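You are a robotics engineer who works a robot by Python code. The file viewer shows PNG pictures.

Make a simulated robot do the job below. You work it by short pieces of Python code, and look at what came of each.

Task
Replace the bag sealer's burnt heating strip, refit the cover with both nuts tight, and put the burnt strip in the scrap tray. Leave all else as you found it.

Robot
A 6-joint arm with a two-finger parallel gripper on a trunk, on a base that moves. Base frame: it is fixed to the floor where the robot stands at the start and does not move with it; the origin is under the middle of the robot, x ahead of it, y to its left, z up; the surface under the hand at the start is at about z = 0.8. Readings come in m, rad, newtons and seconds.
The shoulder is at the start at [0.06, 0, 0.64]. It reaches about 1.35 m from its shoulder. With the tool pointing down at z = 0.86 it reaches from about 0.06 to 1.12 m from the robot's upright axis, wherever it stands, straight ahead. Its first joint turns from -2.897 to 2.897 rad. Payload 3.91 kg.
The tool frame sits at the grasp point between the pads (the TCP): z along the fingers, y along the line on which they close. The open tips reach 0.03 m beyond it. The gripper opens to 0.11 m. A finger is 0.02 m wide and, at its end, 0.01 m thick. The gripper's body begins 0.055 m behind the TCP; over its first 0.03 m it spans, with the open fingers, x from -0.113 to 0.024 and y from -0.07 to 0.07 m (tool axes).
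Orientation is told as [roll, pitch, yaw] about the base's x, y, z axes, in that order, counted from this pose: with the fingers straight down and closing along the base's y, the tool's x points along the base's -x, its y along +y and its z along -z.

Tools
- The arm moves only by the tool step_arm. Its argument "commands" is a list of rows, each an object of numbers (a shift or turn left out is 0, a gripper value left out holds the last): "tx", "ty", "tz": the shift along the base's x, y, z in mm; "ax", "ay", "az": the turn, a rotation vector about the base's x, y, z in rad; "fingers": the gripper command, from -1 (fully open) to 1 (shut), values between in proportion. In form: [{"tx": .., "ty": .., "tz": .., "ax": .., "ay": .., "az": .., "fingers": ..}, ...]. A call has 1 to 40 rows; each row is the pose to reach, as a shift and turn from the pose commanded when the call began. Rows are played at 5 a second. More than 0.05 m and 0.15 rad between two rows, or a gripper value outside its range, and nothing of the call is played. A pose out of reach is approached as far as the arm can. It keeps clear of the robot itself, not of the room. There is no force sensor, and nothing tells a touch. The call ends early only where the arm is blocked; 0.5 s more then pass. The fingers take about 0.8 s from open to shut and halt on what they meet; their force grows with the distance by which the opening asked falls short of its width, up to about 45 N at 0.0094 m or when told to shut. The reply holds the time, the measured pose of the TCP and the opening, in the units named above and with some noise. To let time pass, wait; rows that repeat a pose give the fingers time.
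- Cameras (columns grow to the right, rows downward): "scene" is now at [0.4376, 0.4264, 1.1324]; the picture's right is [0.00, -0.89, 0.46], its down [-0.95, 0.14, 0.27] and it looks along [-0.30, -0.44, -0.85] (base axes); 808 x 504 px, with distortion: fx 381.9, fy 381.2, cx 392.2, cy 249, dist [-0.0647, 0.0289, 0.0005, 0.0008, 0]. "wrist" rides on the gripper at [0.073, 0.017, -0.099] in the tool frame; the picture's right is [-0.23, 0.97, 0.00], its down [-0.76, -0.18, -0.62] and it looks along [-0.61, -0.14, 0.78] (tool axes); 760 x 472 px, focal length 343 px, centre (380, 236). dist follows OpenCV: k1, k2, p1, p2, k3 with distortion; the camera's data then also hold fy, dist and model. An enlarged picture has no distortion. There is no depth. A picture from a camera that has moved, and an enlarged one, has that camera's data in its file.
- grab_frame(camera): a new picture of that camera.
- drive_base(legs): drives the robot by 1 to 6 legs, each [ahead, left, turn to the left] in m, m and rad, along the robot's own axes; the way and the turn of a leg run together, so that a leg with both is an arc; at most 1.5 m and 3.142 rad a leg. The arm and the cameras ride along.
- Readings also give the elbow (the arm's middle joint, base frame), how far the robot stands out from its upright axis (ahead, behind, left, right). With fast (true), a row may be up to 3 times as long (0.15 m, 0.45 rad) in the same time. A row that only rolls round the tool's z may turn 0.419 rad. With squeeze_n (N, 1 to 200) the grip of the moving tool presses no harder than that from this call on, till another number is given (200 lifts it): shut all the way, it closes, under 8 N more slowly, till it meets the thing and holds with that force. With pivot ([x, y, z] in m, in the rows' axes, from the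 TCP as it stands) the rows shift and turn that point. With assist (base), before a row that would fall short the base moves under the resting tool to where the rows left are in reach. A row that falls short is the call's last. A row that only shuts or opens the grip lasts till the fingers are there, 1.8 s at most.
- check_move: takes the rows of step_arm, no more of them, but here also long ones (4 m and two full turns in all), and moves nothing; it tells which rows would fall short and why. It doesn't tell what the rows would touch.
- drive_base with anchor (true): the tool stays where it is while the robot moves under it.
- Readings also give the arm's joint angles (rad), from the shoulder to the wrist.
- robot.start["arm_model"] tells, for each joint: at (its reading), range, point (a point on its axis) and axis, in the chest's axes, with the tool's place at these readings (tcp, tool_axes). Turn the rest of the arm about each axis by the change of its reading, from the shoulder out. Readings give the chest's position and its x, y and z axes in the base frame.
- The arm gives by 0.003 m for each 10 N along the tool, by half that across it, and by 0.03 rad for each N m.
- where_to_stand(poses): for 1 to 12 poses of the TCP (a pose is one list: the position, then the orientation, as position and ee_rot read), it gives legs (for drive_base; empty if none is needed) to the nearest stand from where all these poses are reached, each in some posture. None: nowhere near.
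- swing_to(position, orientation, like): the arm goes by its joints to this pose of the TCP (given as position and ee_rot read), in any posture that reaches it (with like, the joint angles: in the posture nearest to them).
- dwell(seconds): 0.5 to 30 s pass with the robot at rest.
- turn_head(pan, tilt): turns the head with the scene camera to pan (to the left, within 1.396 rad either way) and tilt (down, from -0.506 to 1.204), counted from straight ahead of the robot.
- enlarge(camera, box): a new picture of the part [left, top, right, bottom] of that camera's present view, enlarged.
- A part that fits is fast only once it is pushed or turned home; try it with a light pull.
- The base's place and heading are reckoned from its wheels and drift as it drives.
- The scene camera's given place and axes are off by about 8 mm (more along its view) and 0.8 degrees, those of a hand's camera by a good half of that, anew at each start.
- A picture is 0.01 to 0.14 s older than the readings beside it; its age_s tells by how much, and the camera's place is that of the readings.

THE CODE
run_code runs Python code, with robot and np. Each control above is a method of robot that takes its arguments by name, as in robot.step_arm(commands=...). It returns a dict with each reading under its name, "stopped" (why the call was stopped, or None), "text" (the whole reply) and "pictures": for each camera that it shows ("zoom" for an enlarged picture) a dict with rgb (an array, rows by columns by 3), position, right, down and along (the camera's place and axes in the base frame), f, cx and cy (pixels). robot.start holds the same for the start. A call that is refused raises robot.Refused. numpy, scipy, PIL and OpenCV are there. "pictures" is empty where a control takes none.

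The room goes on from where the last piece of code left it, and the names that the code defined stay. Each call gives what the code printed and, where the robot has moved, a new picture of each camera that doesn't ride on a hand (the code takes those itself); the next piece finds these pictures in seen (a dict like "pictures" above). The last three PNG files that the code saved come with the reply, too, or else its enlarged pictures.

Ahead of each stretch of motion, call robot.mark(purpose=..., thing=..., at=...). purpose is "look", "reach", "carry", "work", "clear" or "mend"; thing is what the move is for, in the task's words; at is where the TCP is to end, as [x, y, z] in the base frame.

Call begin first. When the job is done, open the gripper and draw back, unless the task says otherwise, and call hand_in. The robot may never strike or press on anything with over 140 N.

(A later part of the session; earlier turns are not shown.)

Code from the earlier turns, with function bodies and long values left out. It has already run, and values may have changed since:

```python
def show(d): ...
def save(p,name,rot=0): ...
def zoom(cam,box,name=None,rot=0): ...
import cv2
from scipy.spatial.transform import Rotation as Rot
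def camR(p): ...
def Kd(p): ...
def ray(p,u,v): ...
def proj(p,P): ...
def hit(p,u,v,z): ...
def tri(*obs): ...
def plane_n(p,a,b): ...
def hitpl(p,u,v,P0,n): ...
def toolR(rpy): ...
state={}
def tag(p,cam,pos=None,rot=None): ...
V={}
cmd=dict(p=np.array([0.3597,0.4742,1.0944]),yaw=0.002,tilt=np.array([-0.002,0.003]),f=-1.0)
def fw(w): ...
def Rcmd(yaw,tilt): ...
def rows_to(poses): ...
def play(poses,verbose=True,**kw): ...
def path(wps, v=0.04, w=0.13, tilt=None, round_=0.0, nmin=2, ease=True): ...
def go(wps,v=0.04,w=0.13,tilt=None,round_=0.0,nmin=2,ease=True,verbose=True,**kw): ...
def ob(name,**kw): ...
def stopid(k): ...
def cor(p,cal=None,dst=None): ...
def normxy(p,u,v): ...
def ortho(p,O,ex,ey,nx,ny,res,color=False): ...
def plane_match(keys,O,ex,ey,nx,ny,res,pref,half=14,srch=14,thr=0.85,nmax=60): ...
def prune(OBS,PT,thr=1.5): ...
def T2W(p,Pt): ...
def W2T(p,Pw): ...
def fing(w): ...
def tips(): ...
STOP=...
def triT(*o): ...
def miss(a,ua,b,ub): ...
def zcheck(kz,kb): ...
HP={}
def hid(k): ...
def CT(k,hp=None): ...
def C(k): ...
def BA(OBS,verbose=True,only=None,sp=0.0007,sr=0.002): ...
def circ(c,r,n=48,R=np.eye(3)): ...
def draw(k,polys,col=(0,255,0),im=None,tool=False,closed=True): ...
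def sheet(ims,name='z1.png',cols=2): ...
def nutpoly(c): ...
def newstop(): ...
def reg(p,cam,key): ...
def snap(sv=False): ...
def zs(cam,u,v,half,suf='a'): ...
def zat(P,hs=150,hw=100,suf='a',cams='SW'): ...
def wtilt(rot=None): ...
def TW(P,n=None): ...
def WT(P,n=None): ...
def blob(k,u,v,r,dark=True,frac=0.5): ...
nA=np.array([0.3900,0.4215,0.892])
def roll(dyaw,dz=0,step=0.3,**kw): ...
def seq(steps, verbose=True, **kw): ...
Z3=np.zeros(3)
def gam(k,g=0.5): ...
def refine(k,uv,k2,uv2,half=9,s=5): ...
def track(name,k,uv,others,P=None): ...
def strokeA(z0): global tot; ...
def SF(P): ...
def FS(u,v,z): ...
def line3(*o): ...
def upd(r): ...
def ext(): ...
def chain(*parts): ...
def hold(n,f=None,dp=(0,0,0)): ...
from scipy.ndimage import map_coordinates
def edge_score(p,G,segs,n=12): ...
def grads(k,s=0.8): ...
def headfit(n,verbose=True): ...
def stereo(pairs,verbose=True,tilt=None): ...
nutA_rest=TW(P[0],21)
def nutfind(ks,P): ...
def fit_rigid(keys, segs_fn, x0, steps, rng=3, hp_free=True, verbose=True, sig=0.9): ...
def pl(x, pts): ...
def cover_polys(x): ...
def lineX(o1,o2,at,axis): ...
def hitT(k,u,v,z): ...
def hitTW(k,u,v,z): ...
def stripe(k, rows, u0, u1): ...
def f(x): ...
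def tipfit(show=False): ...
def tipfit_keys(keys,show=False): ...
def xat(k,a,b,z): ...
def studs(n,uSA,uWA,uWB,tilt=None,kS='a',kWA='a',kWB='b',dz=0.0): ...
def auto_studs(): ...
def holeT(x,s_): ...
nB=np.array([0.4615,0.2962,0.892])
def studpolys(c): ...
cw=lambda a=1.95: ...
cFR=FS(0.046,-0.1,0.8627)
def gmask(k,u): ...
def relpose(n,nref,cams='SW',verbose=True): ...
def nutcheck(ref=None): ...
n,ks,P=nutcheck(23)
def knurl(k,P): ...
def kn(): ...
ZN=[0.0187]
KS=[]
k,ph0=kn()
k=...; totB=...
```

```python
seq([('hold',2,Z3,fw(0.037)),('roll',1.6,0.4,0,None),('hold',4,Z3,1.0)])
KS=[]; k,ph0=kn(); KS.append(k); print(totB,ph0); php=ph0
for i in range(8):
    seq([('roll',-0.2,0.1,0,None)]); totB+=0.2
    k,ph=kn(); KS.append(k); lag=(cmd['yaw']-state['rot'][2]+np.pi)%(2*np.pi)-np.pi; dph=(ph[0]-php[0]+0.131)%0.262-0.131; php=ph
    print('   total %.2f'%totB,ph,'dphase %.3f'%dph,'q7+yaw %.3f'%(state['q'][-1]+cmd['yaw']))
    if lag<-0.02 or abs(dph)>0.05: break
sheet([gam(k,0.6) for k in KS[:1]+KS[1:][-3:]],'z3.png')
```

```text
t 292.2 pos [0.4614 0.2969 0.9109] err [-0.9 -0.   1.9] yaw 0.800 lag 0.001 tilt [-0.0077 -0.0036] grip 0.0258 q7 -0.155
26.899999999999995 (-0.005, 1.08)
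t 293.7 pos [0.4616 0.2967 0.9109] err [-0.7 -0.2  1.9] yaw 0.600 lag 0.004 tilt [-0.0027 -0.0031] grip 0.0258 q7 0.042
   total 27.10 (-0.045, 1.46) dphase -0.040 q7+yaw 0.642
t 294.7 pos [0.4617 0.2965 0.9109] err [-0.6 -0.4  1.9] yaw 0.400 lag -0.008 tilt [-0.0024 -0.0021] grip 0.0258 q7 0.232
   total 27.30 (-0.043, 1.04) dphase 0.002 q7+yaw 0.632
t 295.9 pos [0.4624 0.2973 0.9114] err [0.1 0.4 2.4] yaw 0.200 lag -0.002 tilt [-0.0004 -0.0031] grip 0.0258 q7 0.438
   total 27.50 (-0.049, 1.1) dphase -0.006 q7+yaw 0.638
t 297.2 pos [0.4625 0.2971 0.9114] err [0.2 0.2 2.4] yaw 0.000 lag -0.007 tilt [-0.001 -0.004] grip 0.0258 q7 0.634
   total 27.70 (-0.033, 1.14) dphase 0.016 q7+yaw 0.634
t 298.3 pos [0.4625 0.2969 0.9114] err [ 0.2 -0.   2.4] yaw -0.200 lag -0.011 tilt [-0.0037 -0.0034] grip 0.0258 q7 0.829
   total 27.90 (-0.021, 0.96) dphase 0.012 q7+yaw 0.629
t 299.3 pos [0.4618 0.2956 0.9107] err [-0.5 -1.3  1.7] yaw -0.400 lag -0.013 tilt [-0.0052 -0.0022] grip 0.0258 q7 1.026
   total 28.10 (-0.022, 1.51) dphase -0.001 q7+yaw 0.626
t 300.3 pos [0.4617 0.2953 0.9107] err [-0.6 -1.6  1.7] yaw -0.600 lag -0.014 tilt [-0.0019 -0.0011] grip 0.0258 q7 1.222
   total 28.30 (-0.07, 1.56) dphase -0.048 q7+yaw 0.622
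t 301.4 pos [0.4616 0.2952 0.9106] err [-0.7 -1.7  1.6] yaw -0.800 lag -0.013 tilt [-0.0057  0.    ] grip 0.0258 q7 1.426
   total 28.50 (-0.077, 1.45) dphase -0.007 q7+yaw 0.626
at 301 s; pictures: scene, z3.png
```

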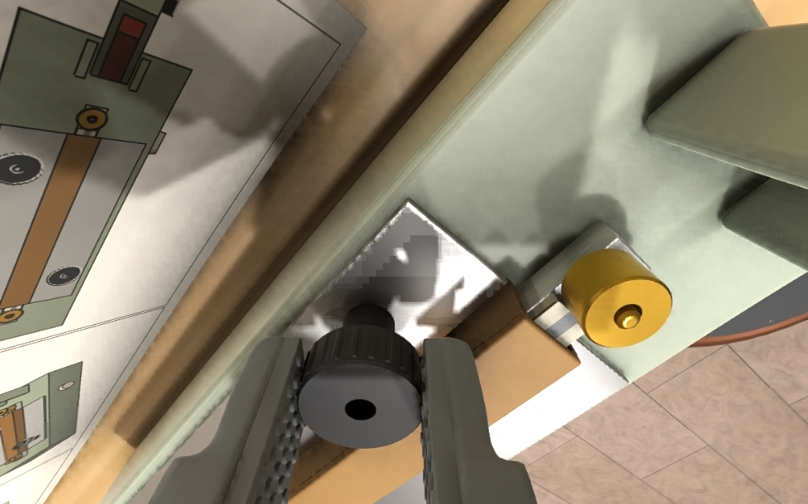

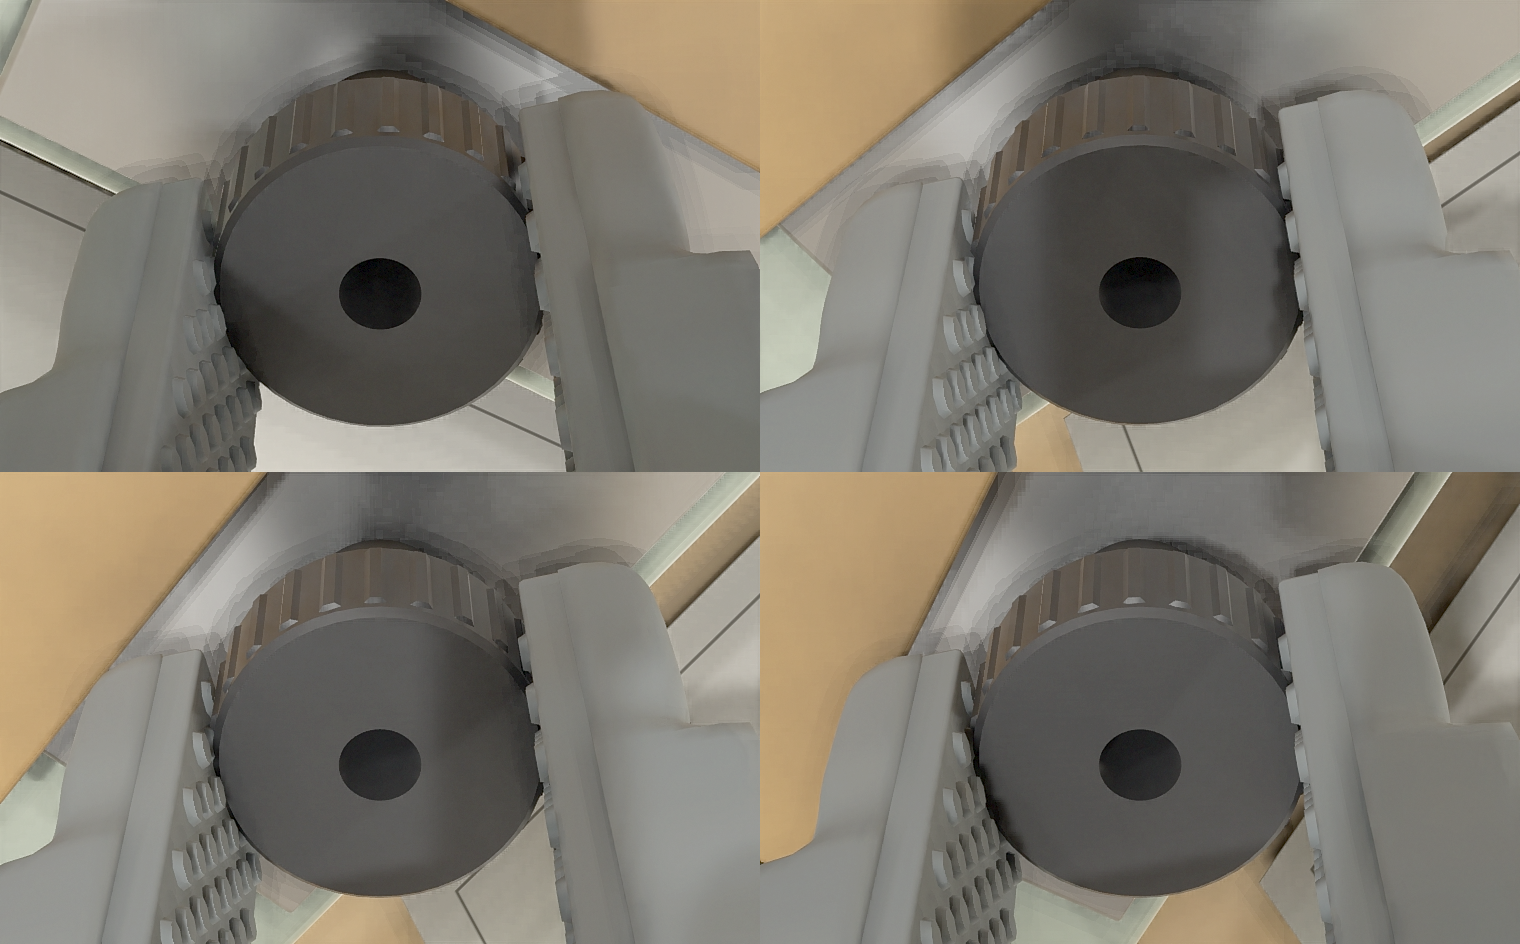

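```python
n,ks,P=nutcheck(23); print('true yaw lag',Rot.from_matrix(STOP[n]['R']@toolR([0,0,cmd['yaw']]).T).as_rotvec())
for n_ in (23,58,59,60): print(n_,Rot.from_matrix(STOP[n_]['R']@toolR([0,0,-0.8]).T).as_rotvec(),STOP[n_]['q'])
ks2=zat(cFR,68,64,'b'); ks3=zat(np.r_[nB[:2],0.866],68,64,'c','S')
sheet([gam(k,0.8) for k in ks2]+[gam(ks3[0],0.5),gam('S24a',0.5)],'z3.png')
```

```text
stop 83
12 dpose [ 0.52  1.62 -0.29  0.66 -0.78 -0.02 -0.35] +- [0.17 0.12 0.25 1.09 2.88 1.1  0.47] rms 1.27
nut in tool [ 1.19  0.21 18.79] world [0.4614 0.2977 0.8915]
true yaw lag [-0.005  -0.0007  0.013 ]
23 [-0.007   0.0015 -0.008 ] [-0.639 -0.143  0.     2.012 -0.003  1.276  1.447]
58 [-0.0009  0.0031  0.0011] [-0.637 -0.143  0.     2.005  0.     1.279  1.435]
59 [0.0023 0.0022 0.0008] [-0.635 -0.145  0.     2.009  0.002  1.274  1.433]
60 [ 0.0001  0.0004 -0.0022] [-0.635 -0.143  0.     2.011  0.002  1.274  1.438]
at 301 s; pictures: z3.png
```

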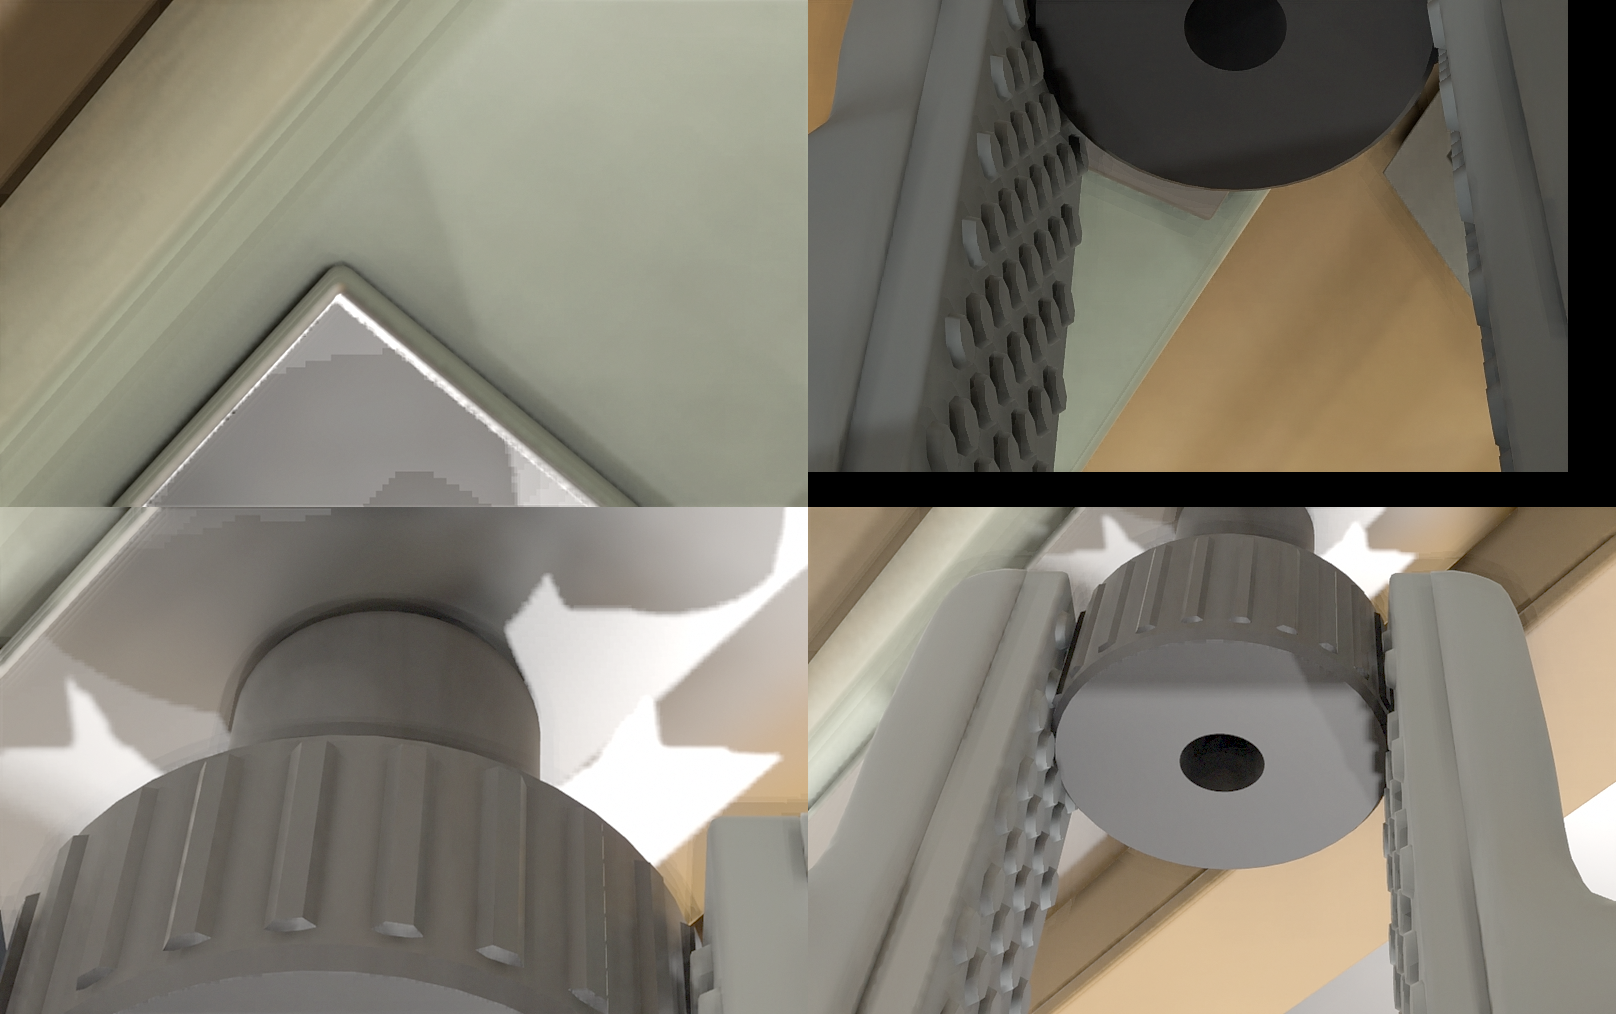

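```python
kb=zat(TW([0,0,0.03]),130,80,'d'); q_before=state['rot'][2]
seq([('hold',3,Z3,fw(0.037))])
n,ks,P2_=nutcheck(23); print(q_before,state['rot'][2])
sheet([gam(k,0.6) for k in kb+ks],'z3.png')
```

```text
t 302.3 pos [0.4636 0.298  0.9103] err [1.3 1.1 1.3] yaw -0.800 lag 0.000 tilt [-0.0001 -0.0057] grip 0.0367 q7 1.44
stop 84
code13:6: RuntimeWarning: overflow encountered in cast
  uv=proj(p,Pf).reshape(ny,nx,2).astype(np.float32)
14 dpose [-1.19  0.79 -0.8   0.12 -1.05  0.36 -0.7 ] +- [0.18 0.11 0.26 1.08 2.96 0.82 0.38] rms 1.05
nut in tool [-0.23 -1.61 18.06] world [0.4615 0.2975 0.8914]
-0.787 -0.8
at 302 s; pictures: scene, z3.png
```

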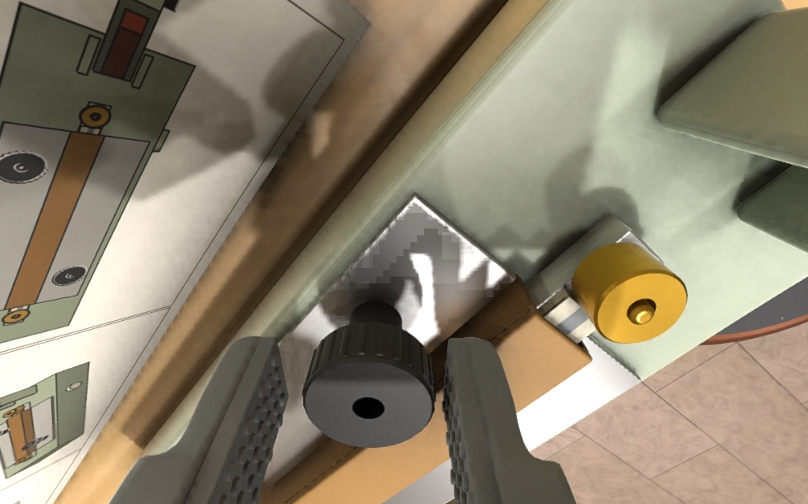

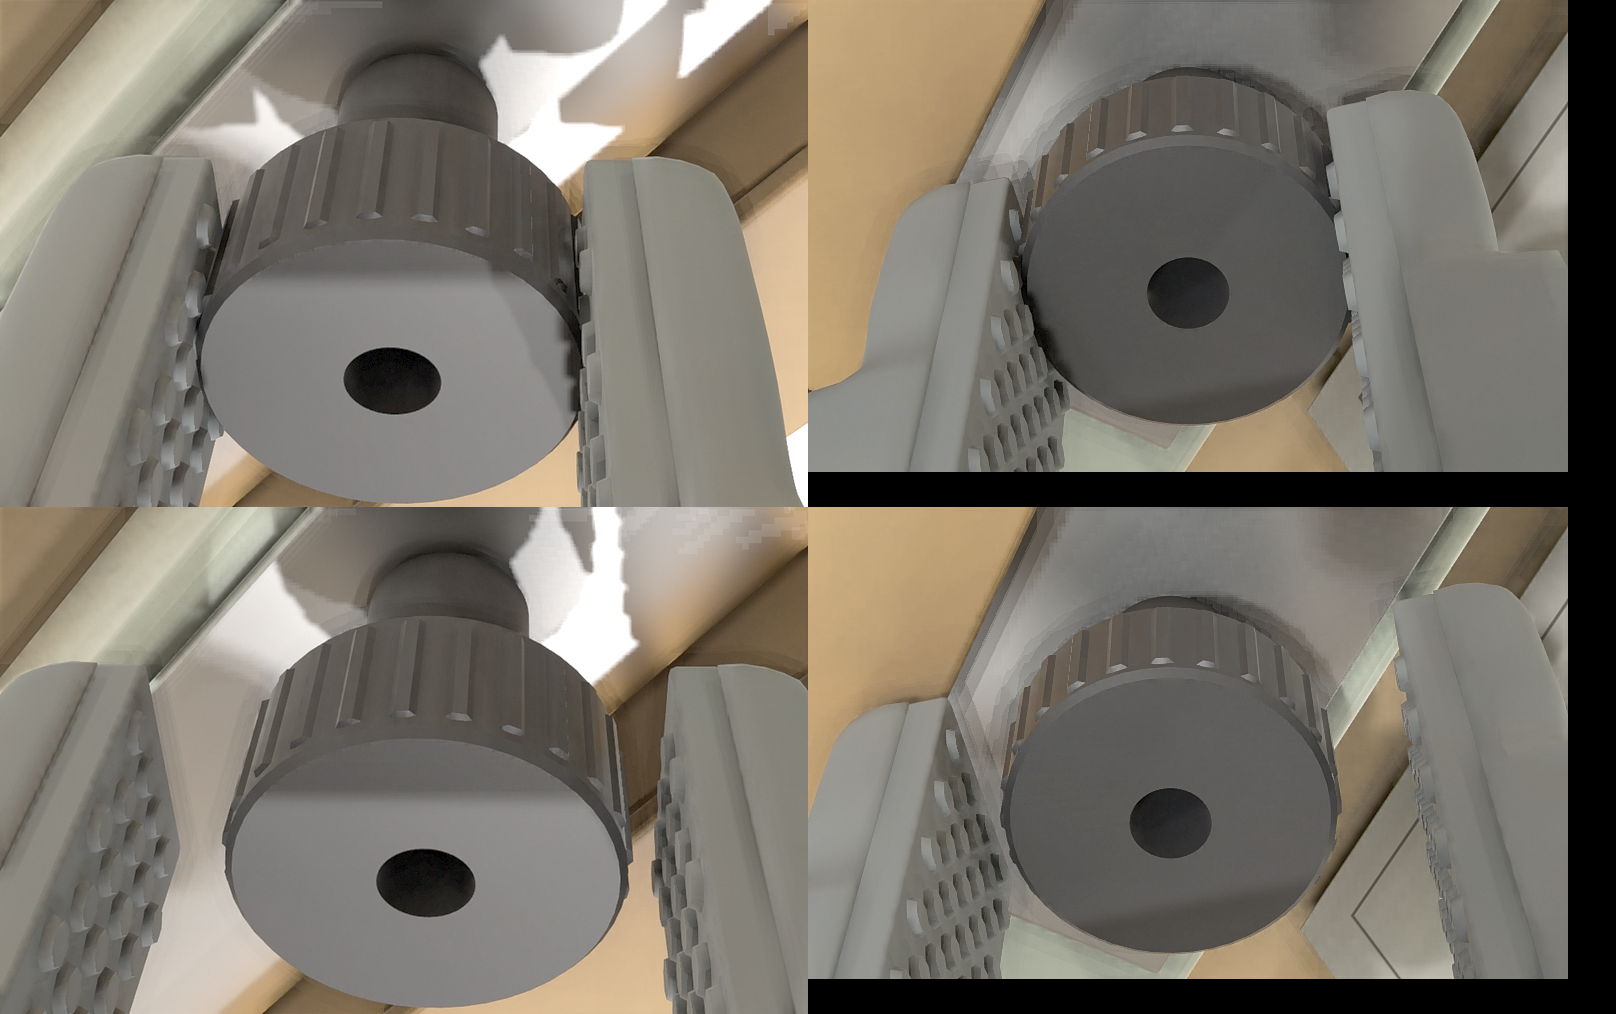

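```python
ua=blob('S83a',392,381,42); ub=blob('W83a',380,292,36)
P=stereo([('S83a',ua,'W83a',ub),('S83b',(340,295),'W83b',(403,220))],tilt=HP['83'][1]); print('over cover',(P[1][2]-P[0][2])*1000)
for n_ in (58,59,60,83,84): print(n_,HP[str(n_)])
sheet([gam('S23a',0.5),gam('S84a',0.5)],'z3.png')
```

```text
head [-8.8  1.8] miss [-0.04  0.01] 
 tool mm [[1.19, 0.2, 18.79], [-34.78, -10.13, 47.86]] 
 world [[0.4614, 0.2977, 0.8915], [0.4795, 0.2648, 0.8626]]
over cover 29.071675834456503
58 [-0.0082  0.0018]
59 [-0.0087  0.0018]
60 [-0.0094  0.0018]
83 [-0.0088  0.0018]
84 [-0.0095  0.0018]
at 302 s; pictures: z3.png
```

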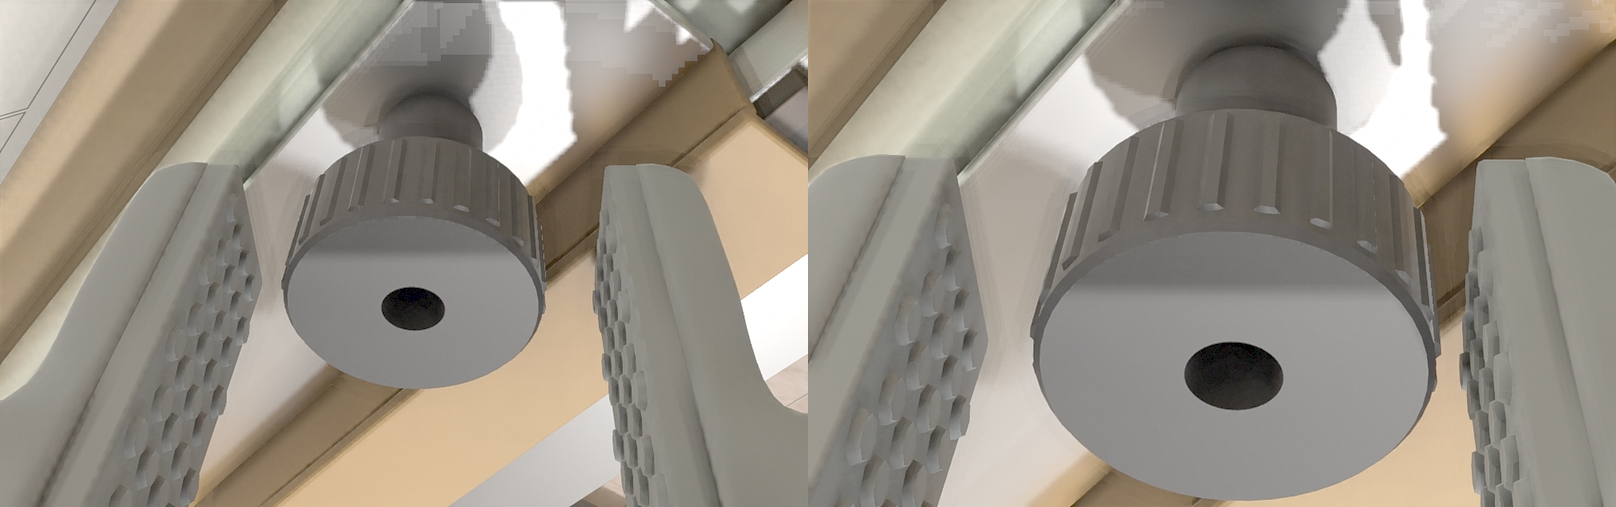

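```python
seq([('roll',1.9,0.4,0,None)])
n,ks,P=nutcheck()
dw=STOP[n]['R']@np.array([P[0],P[1],0]); print(dw)
seq([('hold',1,[dw[0]*0.8,dw[1]*0.8,0],None),('hold',4,Z3,1.0)])
KS=[]; k,ph0=kn(); KS.append(k); print(totB,ph0); php=ph0
for i in range(5):
    seq([('roll',-0.38,0.15,0,None)]); totB+=0.38
    k,ph=kn(); KS.append(k); lag=(cmd['yaw']-state['rot'][2]+np.pi)%(2*np.pi)-np.pi; dph=(ph[0]-php[0]+0.131)%0.262-0.131; php=ph
    print('   total %.2f'%totB,ph,'dphase %.3f'%dph,'q7+yaw %.3f'%(state['q'][-1]+cmd['yaw']))
    if lag<-0.028 or abs(dph)>0.07: break
sheet([gam(k,0.6) for k in KS],'z3.png')
```

```text
t 304.0 pos [0.4619 0.2969 0.9106] err [-0.4 -0.   1.6] yaw 1.100 lag 0.003 tilt [-0.0031 -0.0018] grip 0.0367 q7 -0.456
stop 85
nut in tool [ 0.5   1.02 18.11] world [0.4608 0.2969 0.8925]
[-0.0011  0.     -0.    ]
t 305.3 pos [0.4622 0.2976 0.9099] err [0.8 0.6 0.9] yaw 1.100 lag 0.005 tilt [-0.0027 -0.0009] grip 0.0261 q7 -0.454
28.49999999999999 (-0.029, 1.43)
t 306.6 pos [0.4627 0.2977 0.9099] err [1.3 0.7 0.9] yaw 0.720 lag -0.011 tilt [-0.0016 -0.0027] grip 0.0255 q7 -0.094
   total 28.88 (-0.087, 1.13) dphase -0.058 q7+yaw 0.626
t 307.9 pos [0.4613 0.2977 0.9096] err [-0.1  0.7  0.6] yaw 0.340 lag -0.015 tilt [ 0.0001 -0.0032] grip 0.0261 q7 0.284
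   total 29.26 (0.108, 1.28) dphase -0.067 q7+yaw 0.624
t 309.0 pos [0.4614 0.2977 0.9095] err [0.  0.7 0.5] yaw -0.040 lag -0.005 tilt [-0.005   0.0002] grip 0.0256 q7 0.674
   total 29.64 (-0.011, 1.03) dphase -0.119 q7+yaw 0.634
at 309 s; pictures: scene, z3.png
```

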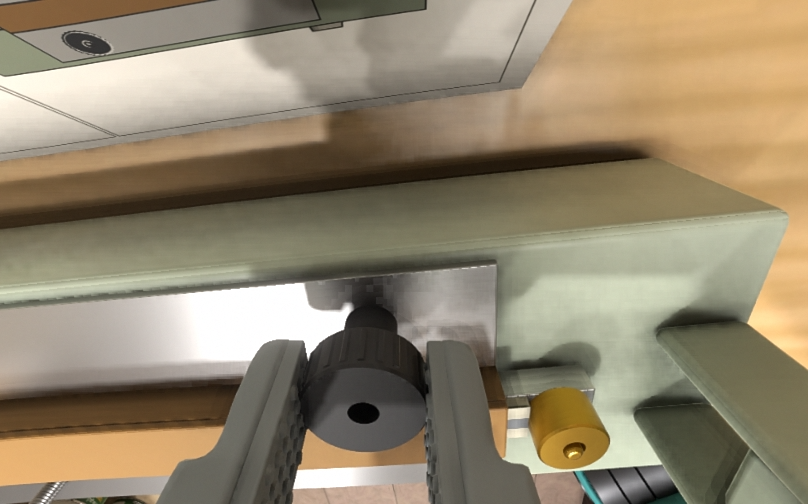

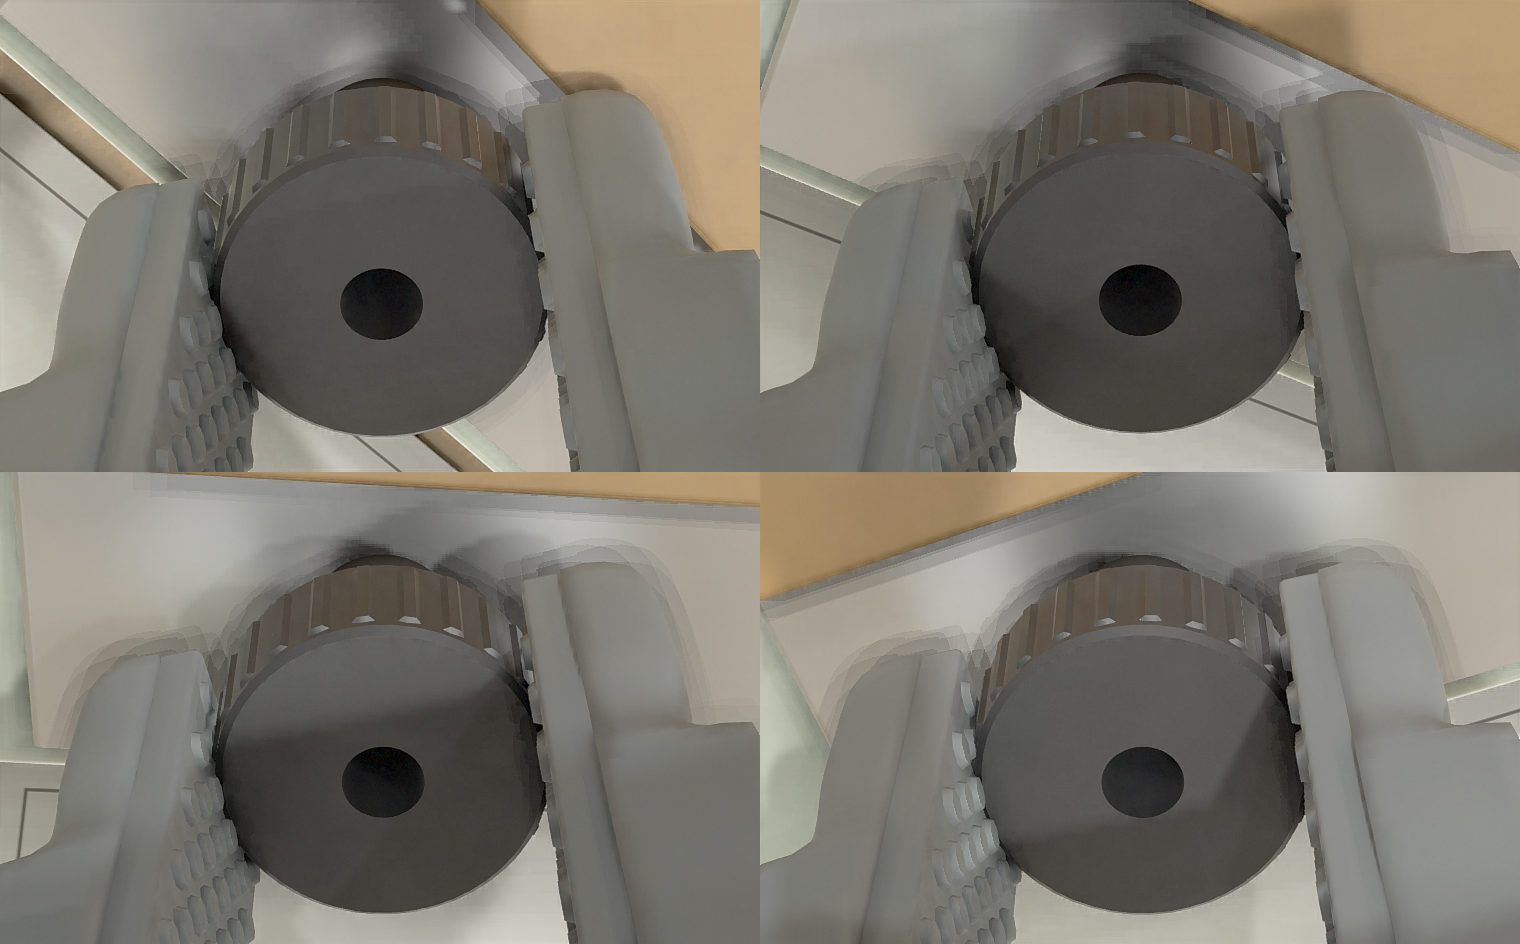

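```python
KS=[KS[-1]]
for i in range(3):
    seq([('roll',-0.1,0.1,0,None)])
    k,ph=kn(); KS.append(k); dph=(ph[0]-php[0]+0.131)%0.262-0.131; php=ph
    print('   ',ph,'dphase %.3f'%dph,'q7+yaw %.3f'%(state['q'][-1]+cmd['yaw']))
sheet([gam(k,0.6) for k in KS],'z3.png')
```

```text
t 309.8 pos [0.4615 0.2977 0.9095] err [0.1 0.7 0.5] yaw -0.140 lag -0.015 tilt [-0.0057  0.0027] grip 0.0259 q7 0.766
    (-0.058, 0.7) dphase -0.047 q7+yaw 0.626
t 310.8 pos [0.4614 0.2977 0.9095] err [0.  0.7 0.5] yaw -0.240 lag -0.012 tilt [-0.005 -0.004] grip 0.0258 q7 0.871
    (-0.125, 0.73) dphase -0.067 q7+yaw 0.631
t 311.8 pos [0.4611 0.2977 0.9094] err [-0.3  0.7  0.4] yaw -0.340 lag -0.006 tilt [-0.0003 -0.0009] grip 0.026 q7 0.974
    (0.081, 1.1) dphase -0.056 q7+yaw 0.634
at 312 s; pictures: scene, z3.png
```

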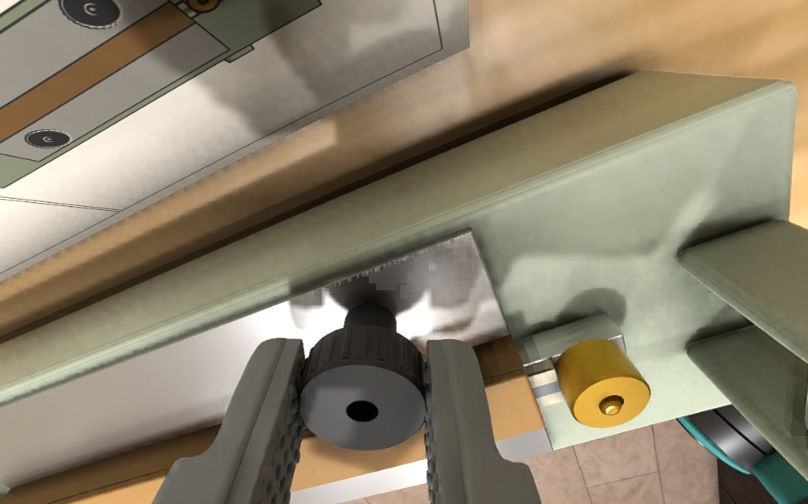

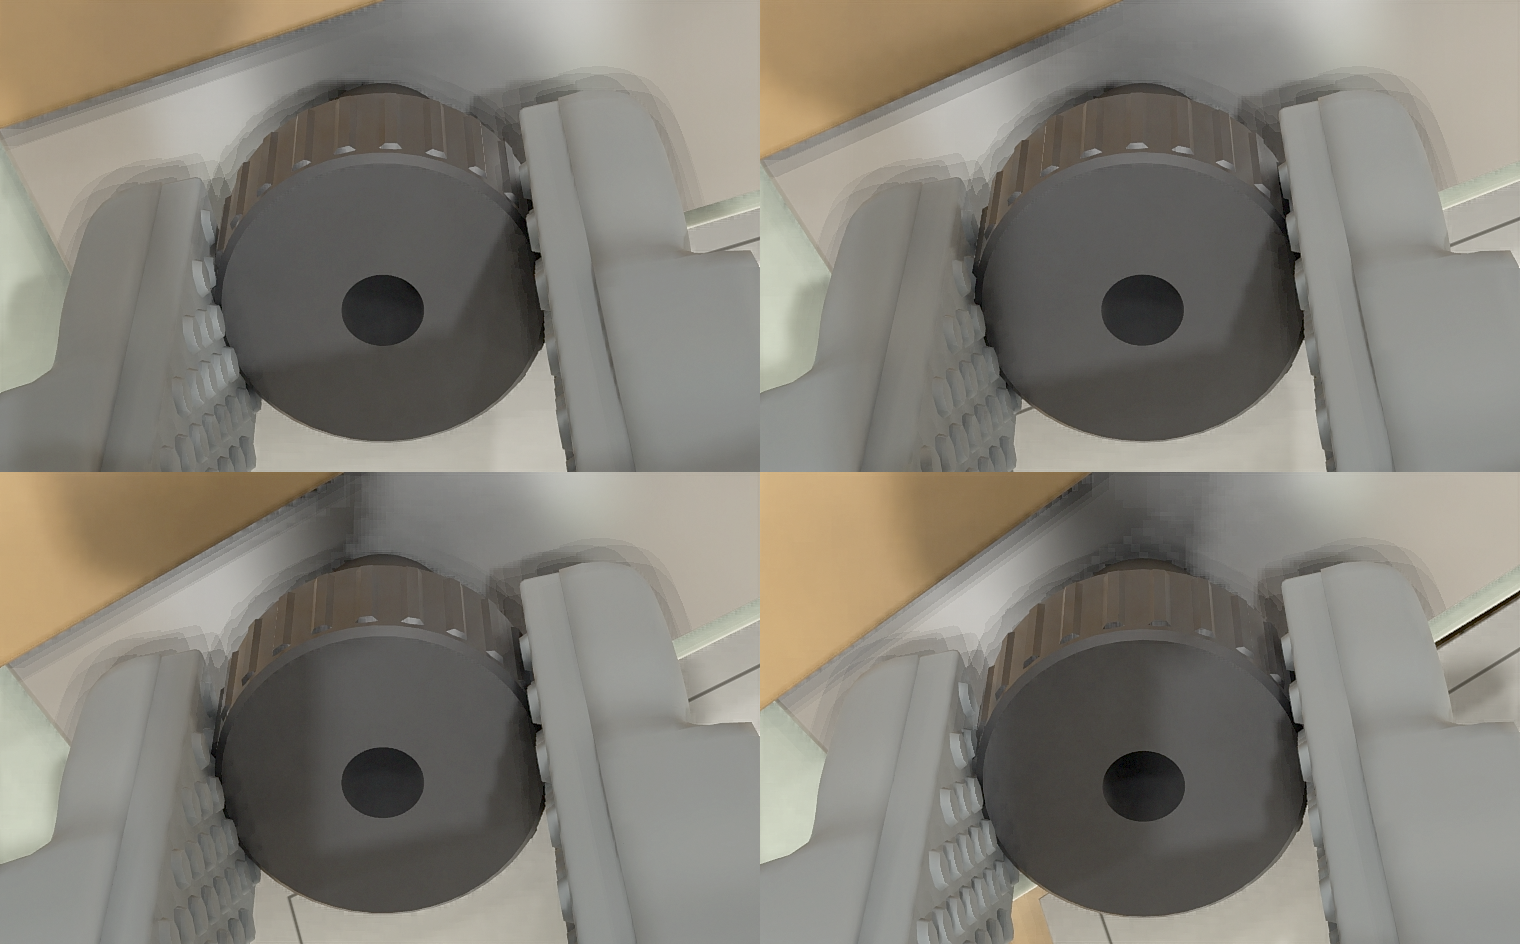

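```python
robot.mark(purpose='clear',thing='far nut',at=[0.46,0.30,0.945])
play(chain(lambda:hold(2,fw(0.04)),lambda:path([(None,None,0.942)],v=0.03,ease=False)))
n=snap(); HP[str(n)]=np.array([-0.008,tipfit()]); kB=zat(nB,150,90)
robot.mark(purpose='reach',thing='near nut',at=[nutA_rest[0],nutA_rest[1],0.848])
go([(0.45,0.33,0.955,0.05),(0.39,0.545,0.95,1.75),(nutA_rest[0]+0.0005,nutA_rest[1]+0.0005,0.90,2.15),(None,None,0.8468)],v=0.03,w=0.145,round_=0.6); print(wtilt())
n=snap(); HP[str(n)]=np.array([-0.008,tipfit()])
ks=zat(nutA_rest,150,80)
sheet([gam(k,0.7) for k in ks+kB],'z3.png')
```

```text
t 313.4 pos [0.4605 0.2981 0.9431] err mm [-0.8997  1.1494  1.1   ] rot [-0.003  0.    -0.346] cmdyaw -0.340 grip 0.0403 q [-0.641 -0.154  0.     1.962 -0.003  1.333  0.988]
stop 93
t 317.8 pos [0.3851 0.5613 0.8473] err mm [-0.0691  1.1689  0.5   ] rot [0.001 0.005 2.143] cmdyaw 2.150 grip 0.0403 q [-1.047  0.129  0.     1.836 -0.005  1.176 -1.096]
[-0.0047 -0.0019]
stop 94
at 318 s; pictures: scene, z3.png
```

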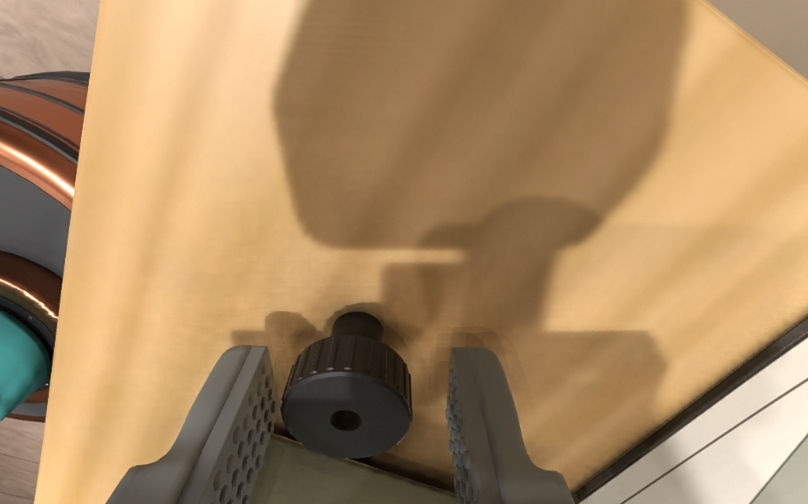

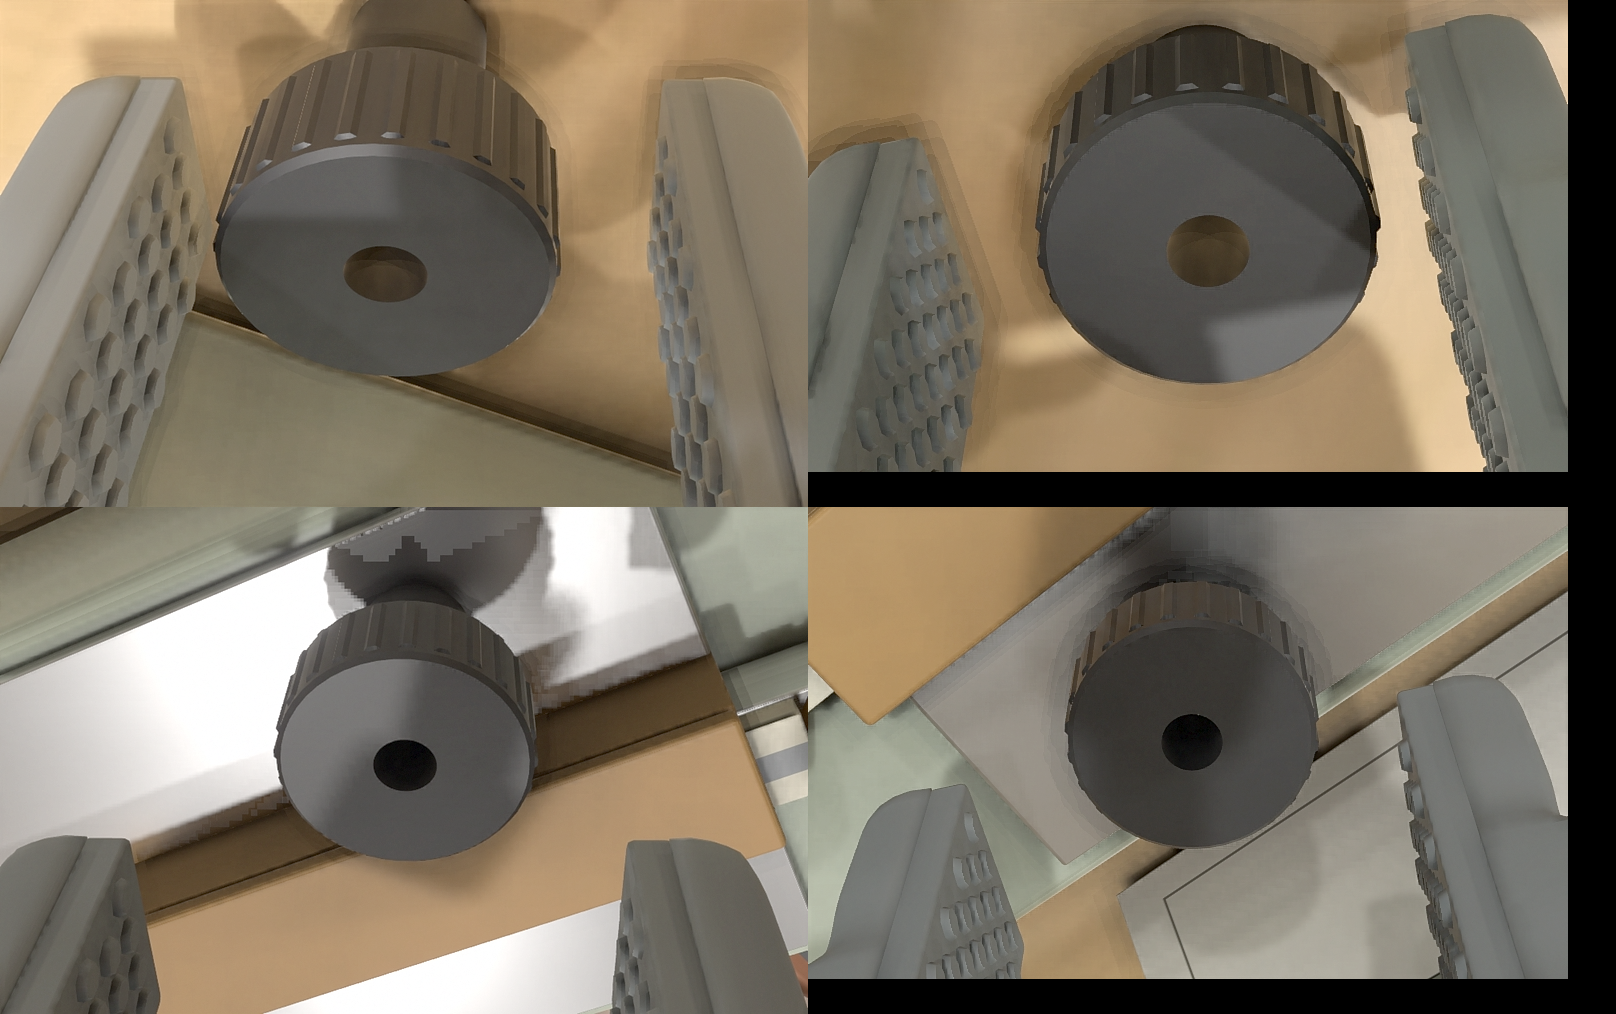

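```python
P=stereo([('S94a',(385.5,274),'W94a',(400.5,251))],tilt=HP['94'][1])[0]
dw=STOP[94]['R']@np.array([P[0],P[1],0]); print(dw)
play(chain(lambda:hold(2,None,(dw[0]*0.8,dw[1]*0.8,0.0)),lambda:hold(4,1.0)),squeeze_n=200); print(wtilt())
robot.mark(purpose='carry',thing='near nut onto its stud',at=[nA[0],nA[1],0.915])
nA=np.array([0.3902,0.4212,0.892])
ps=chain(lambda:path([(None,None,0.87)],v=0.02,ease=False),
  lambda:path([(0.385,0.556,0.925,2.45),(0.386,0.53,0.953,2.8),(0.39,0.43,0.953,3.65),(nA[0],nA[1],0.95,3.83),(nA[0],nA[1],0.934,3.85)],v=0.03,w=0.145,round_=0.6))
play(ps); print(wtilt())
n=snap(); HP[str(n)]=np.array([-0.0,tipfit()])
ks=zat(TW([0,0,0.035]),130,80); kb=zat(np.r_[nA[:2],0.868],68,64,'b')
sheet([gam(k,0.6) for k in ks+kb],'z3.png')
```

```text
head [-5.2 -9.8] miss [-0.01] 
 tool mm [[0.0, 2.52, 17.37]] 
 world [[0.383, 0.5598, 0.8299]]
[-0.0021 -0.0014  0.    ]
t 319.2 pos [0.3845 0.5591 0.8462] err mm [ 1.0253  0.0632 -0.6   ] rot [0.001 0.005 2.143] cmdyaw 2.150 grip 0.026 q [-1.047  0.127  0.     1.838 -0.005  1.178 -1.094]
[-0.0047 -0.0019]
t 323.0 pos [0.3898 0.4225 0.935 ] err mm [-0.4  1.3  1. ] rot [ 0.002 -0.004 -2.437] cmdyaw 3.850 grip 0.026 q [-0.911 -0.091  0.     1.916 -0.002  1.318 -2.936]
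[-0.0041  0.0018]
stop 95
at 323 s; pictures: scene, z3.png
```

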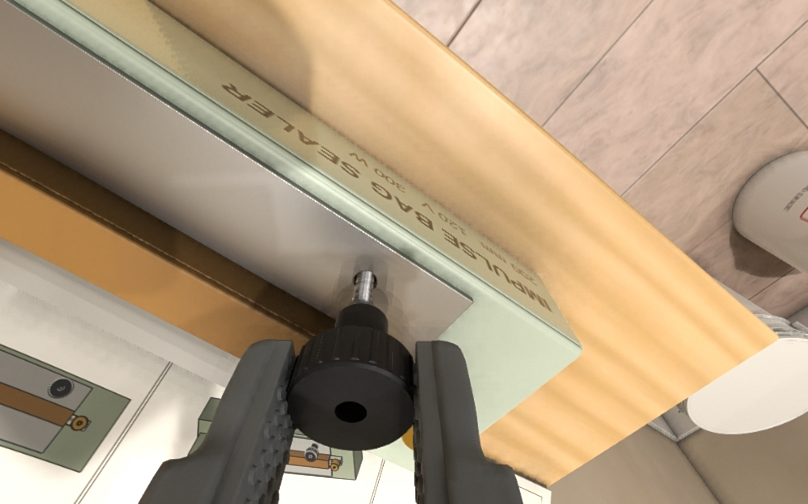

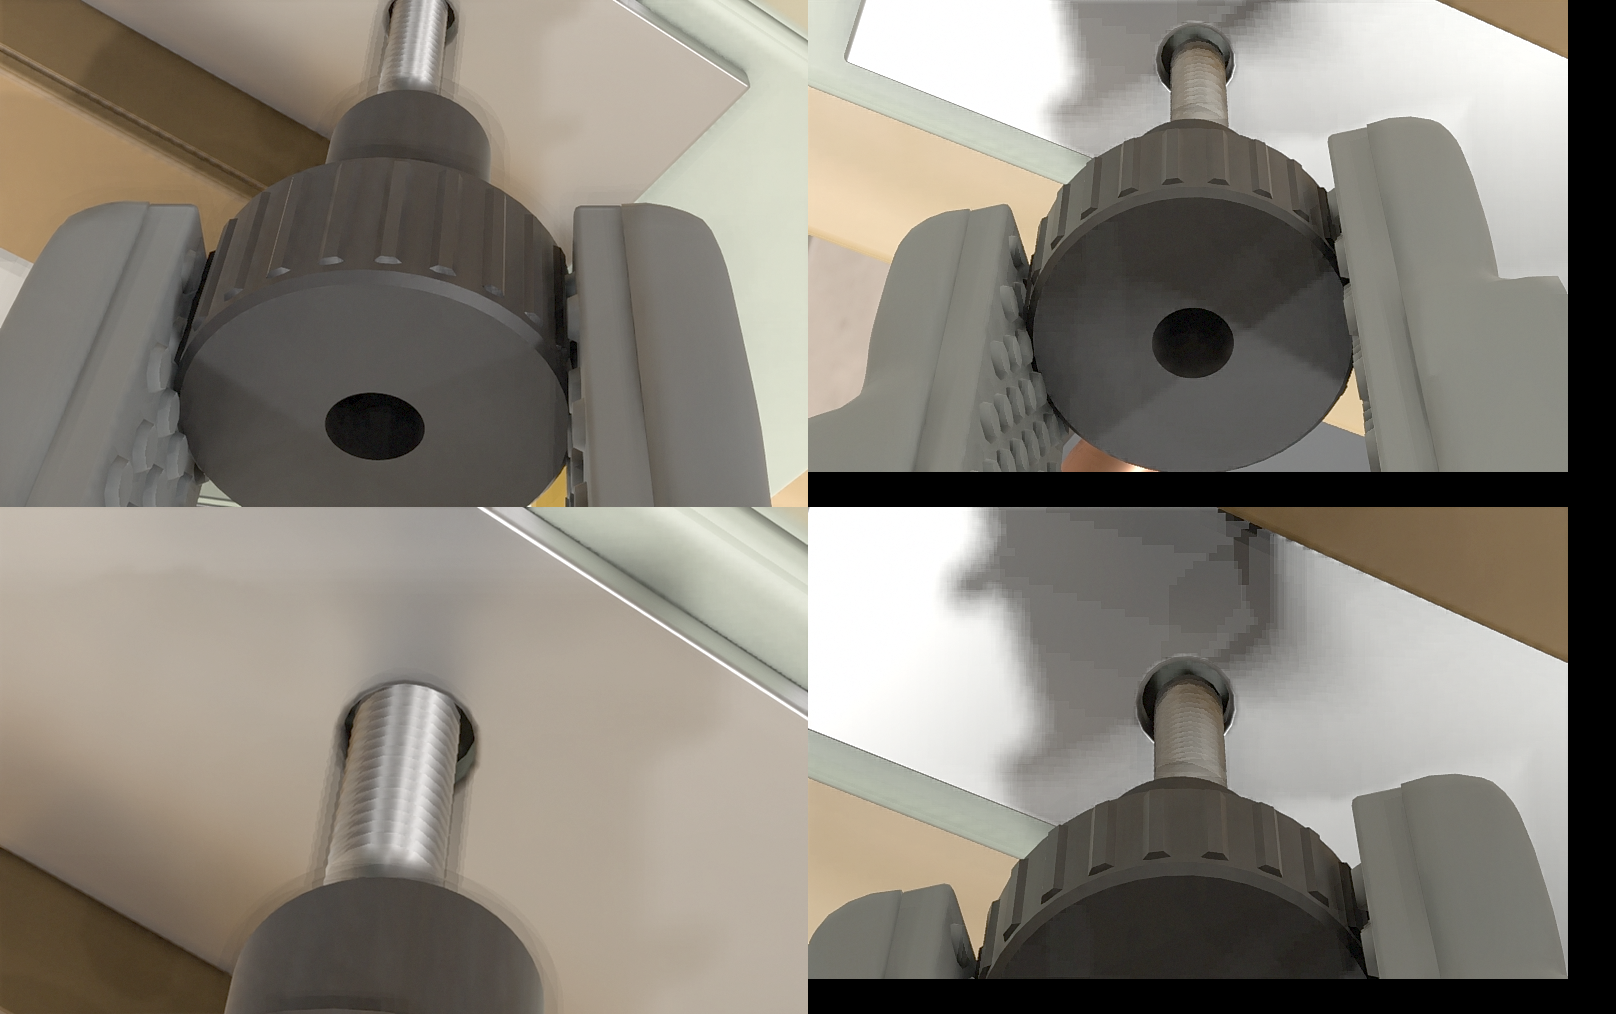

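```python
P=stereo([('S95a',(375,426),'W95a',(385,343)),('S95b',(408,236),'W95b',(379,200))],tilt=HP['95'][1])
zc=P[1][2]; ct=hit(CT('S95b'),388,352,zc-0.0158); print('from chamfer edge guess',ct*1000)
ims=[]
for dx in (0,-0.0008):
    c=P[1]+[dx,0.0002,-0.0183]
    ims+=[draw(k,[circ(c+[0,0,0.0025],0.003),circ(c+[0,0,0.021],0.003),circ(P[1],0.0043)],tool=True,im=gam(k,0.6)) for k in kb]
sheet(ims,'z3.png')
```

```text
head [ 1.8 -2. ] miss [ 0.1  -0.07] 
 tool mm [[-0.53, 0.35, 17.53], [1.35, 1.34, 71.48]] 
 world [[0.3896, 0.4218, 0.9175], [0.3916, 0.4221, 0.8635]]
from chamfer edge guess [-1.9363  1.0104 55.6772]
at 323 s; pictures: z3.png
```

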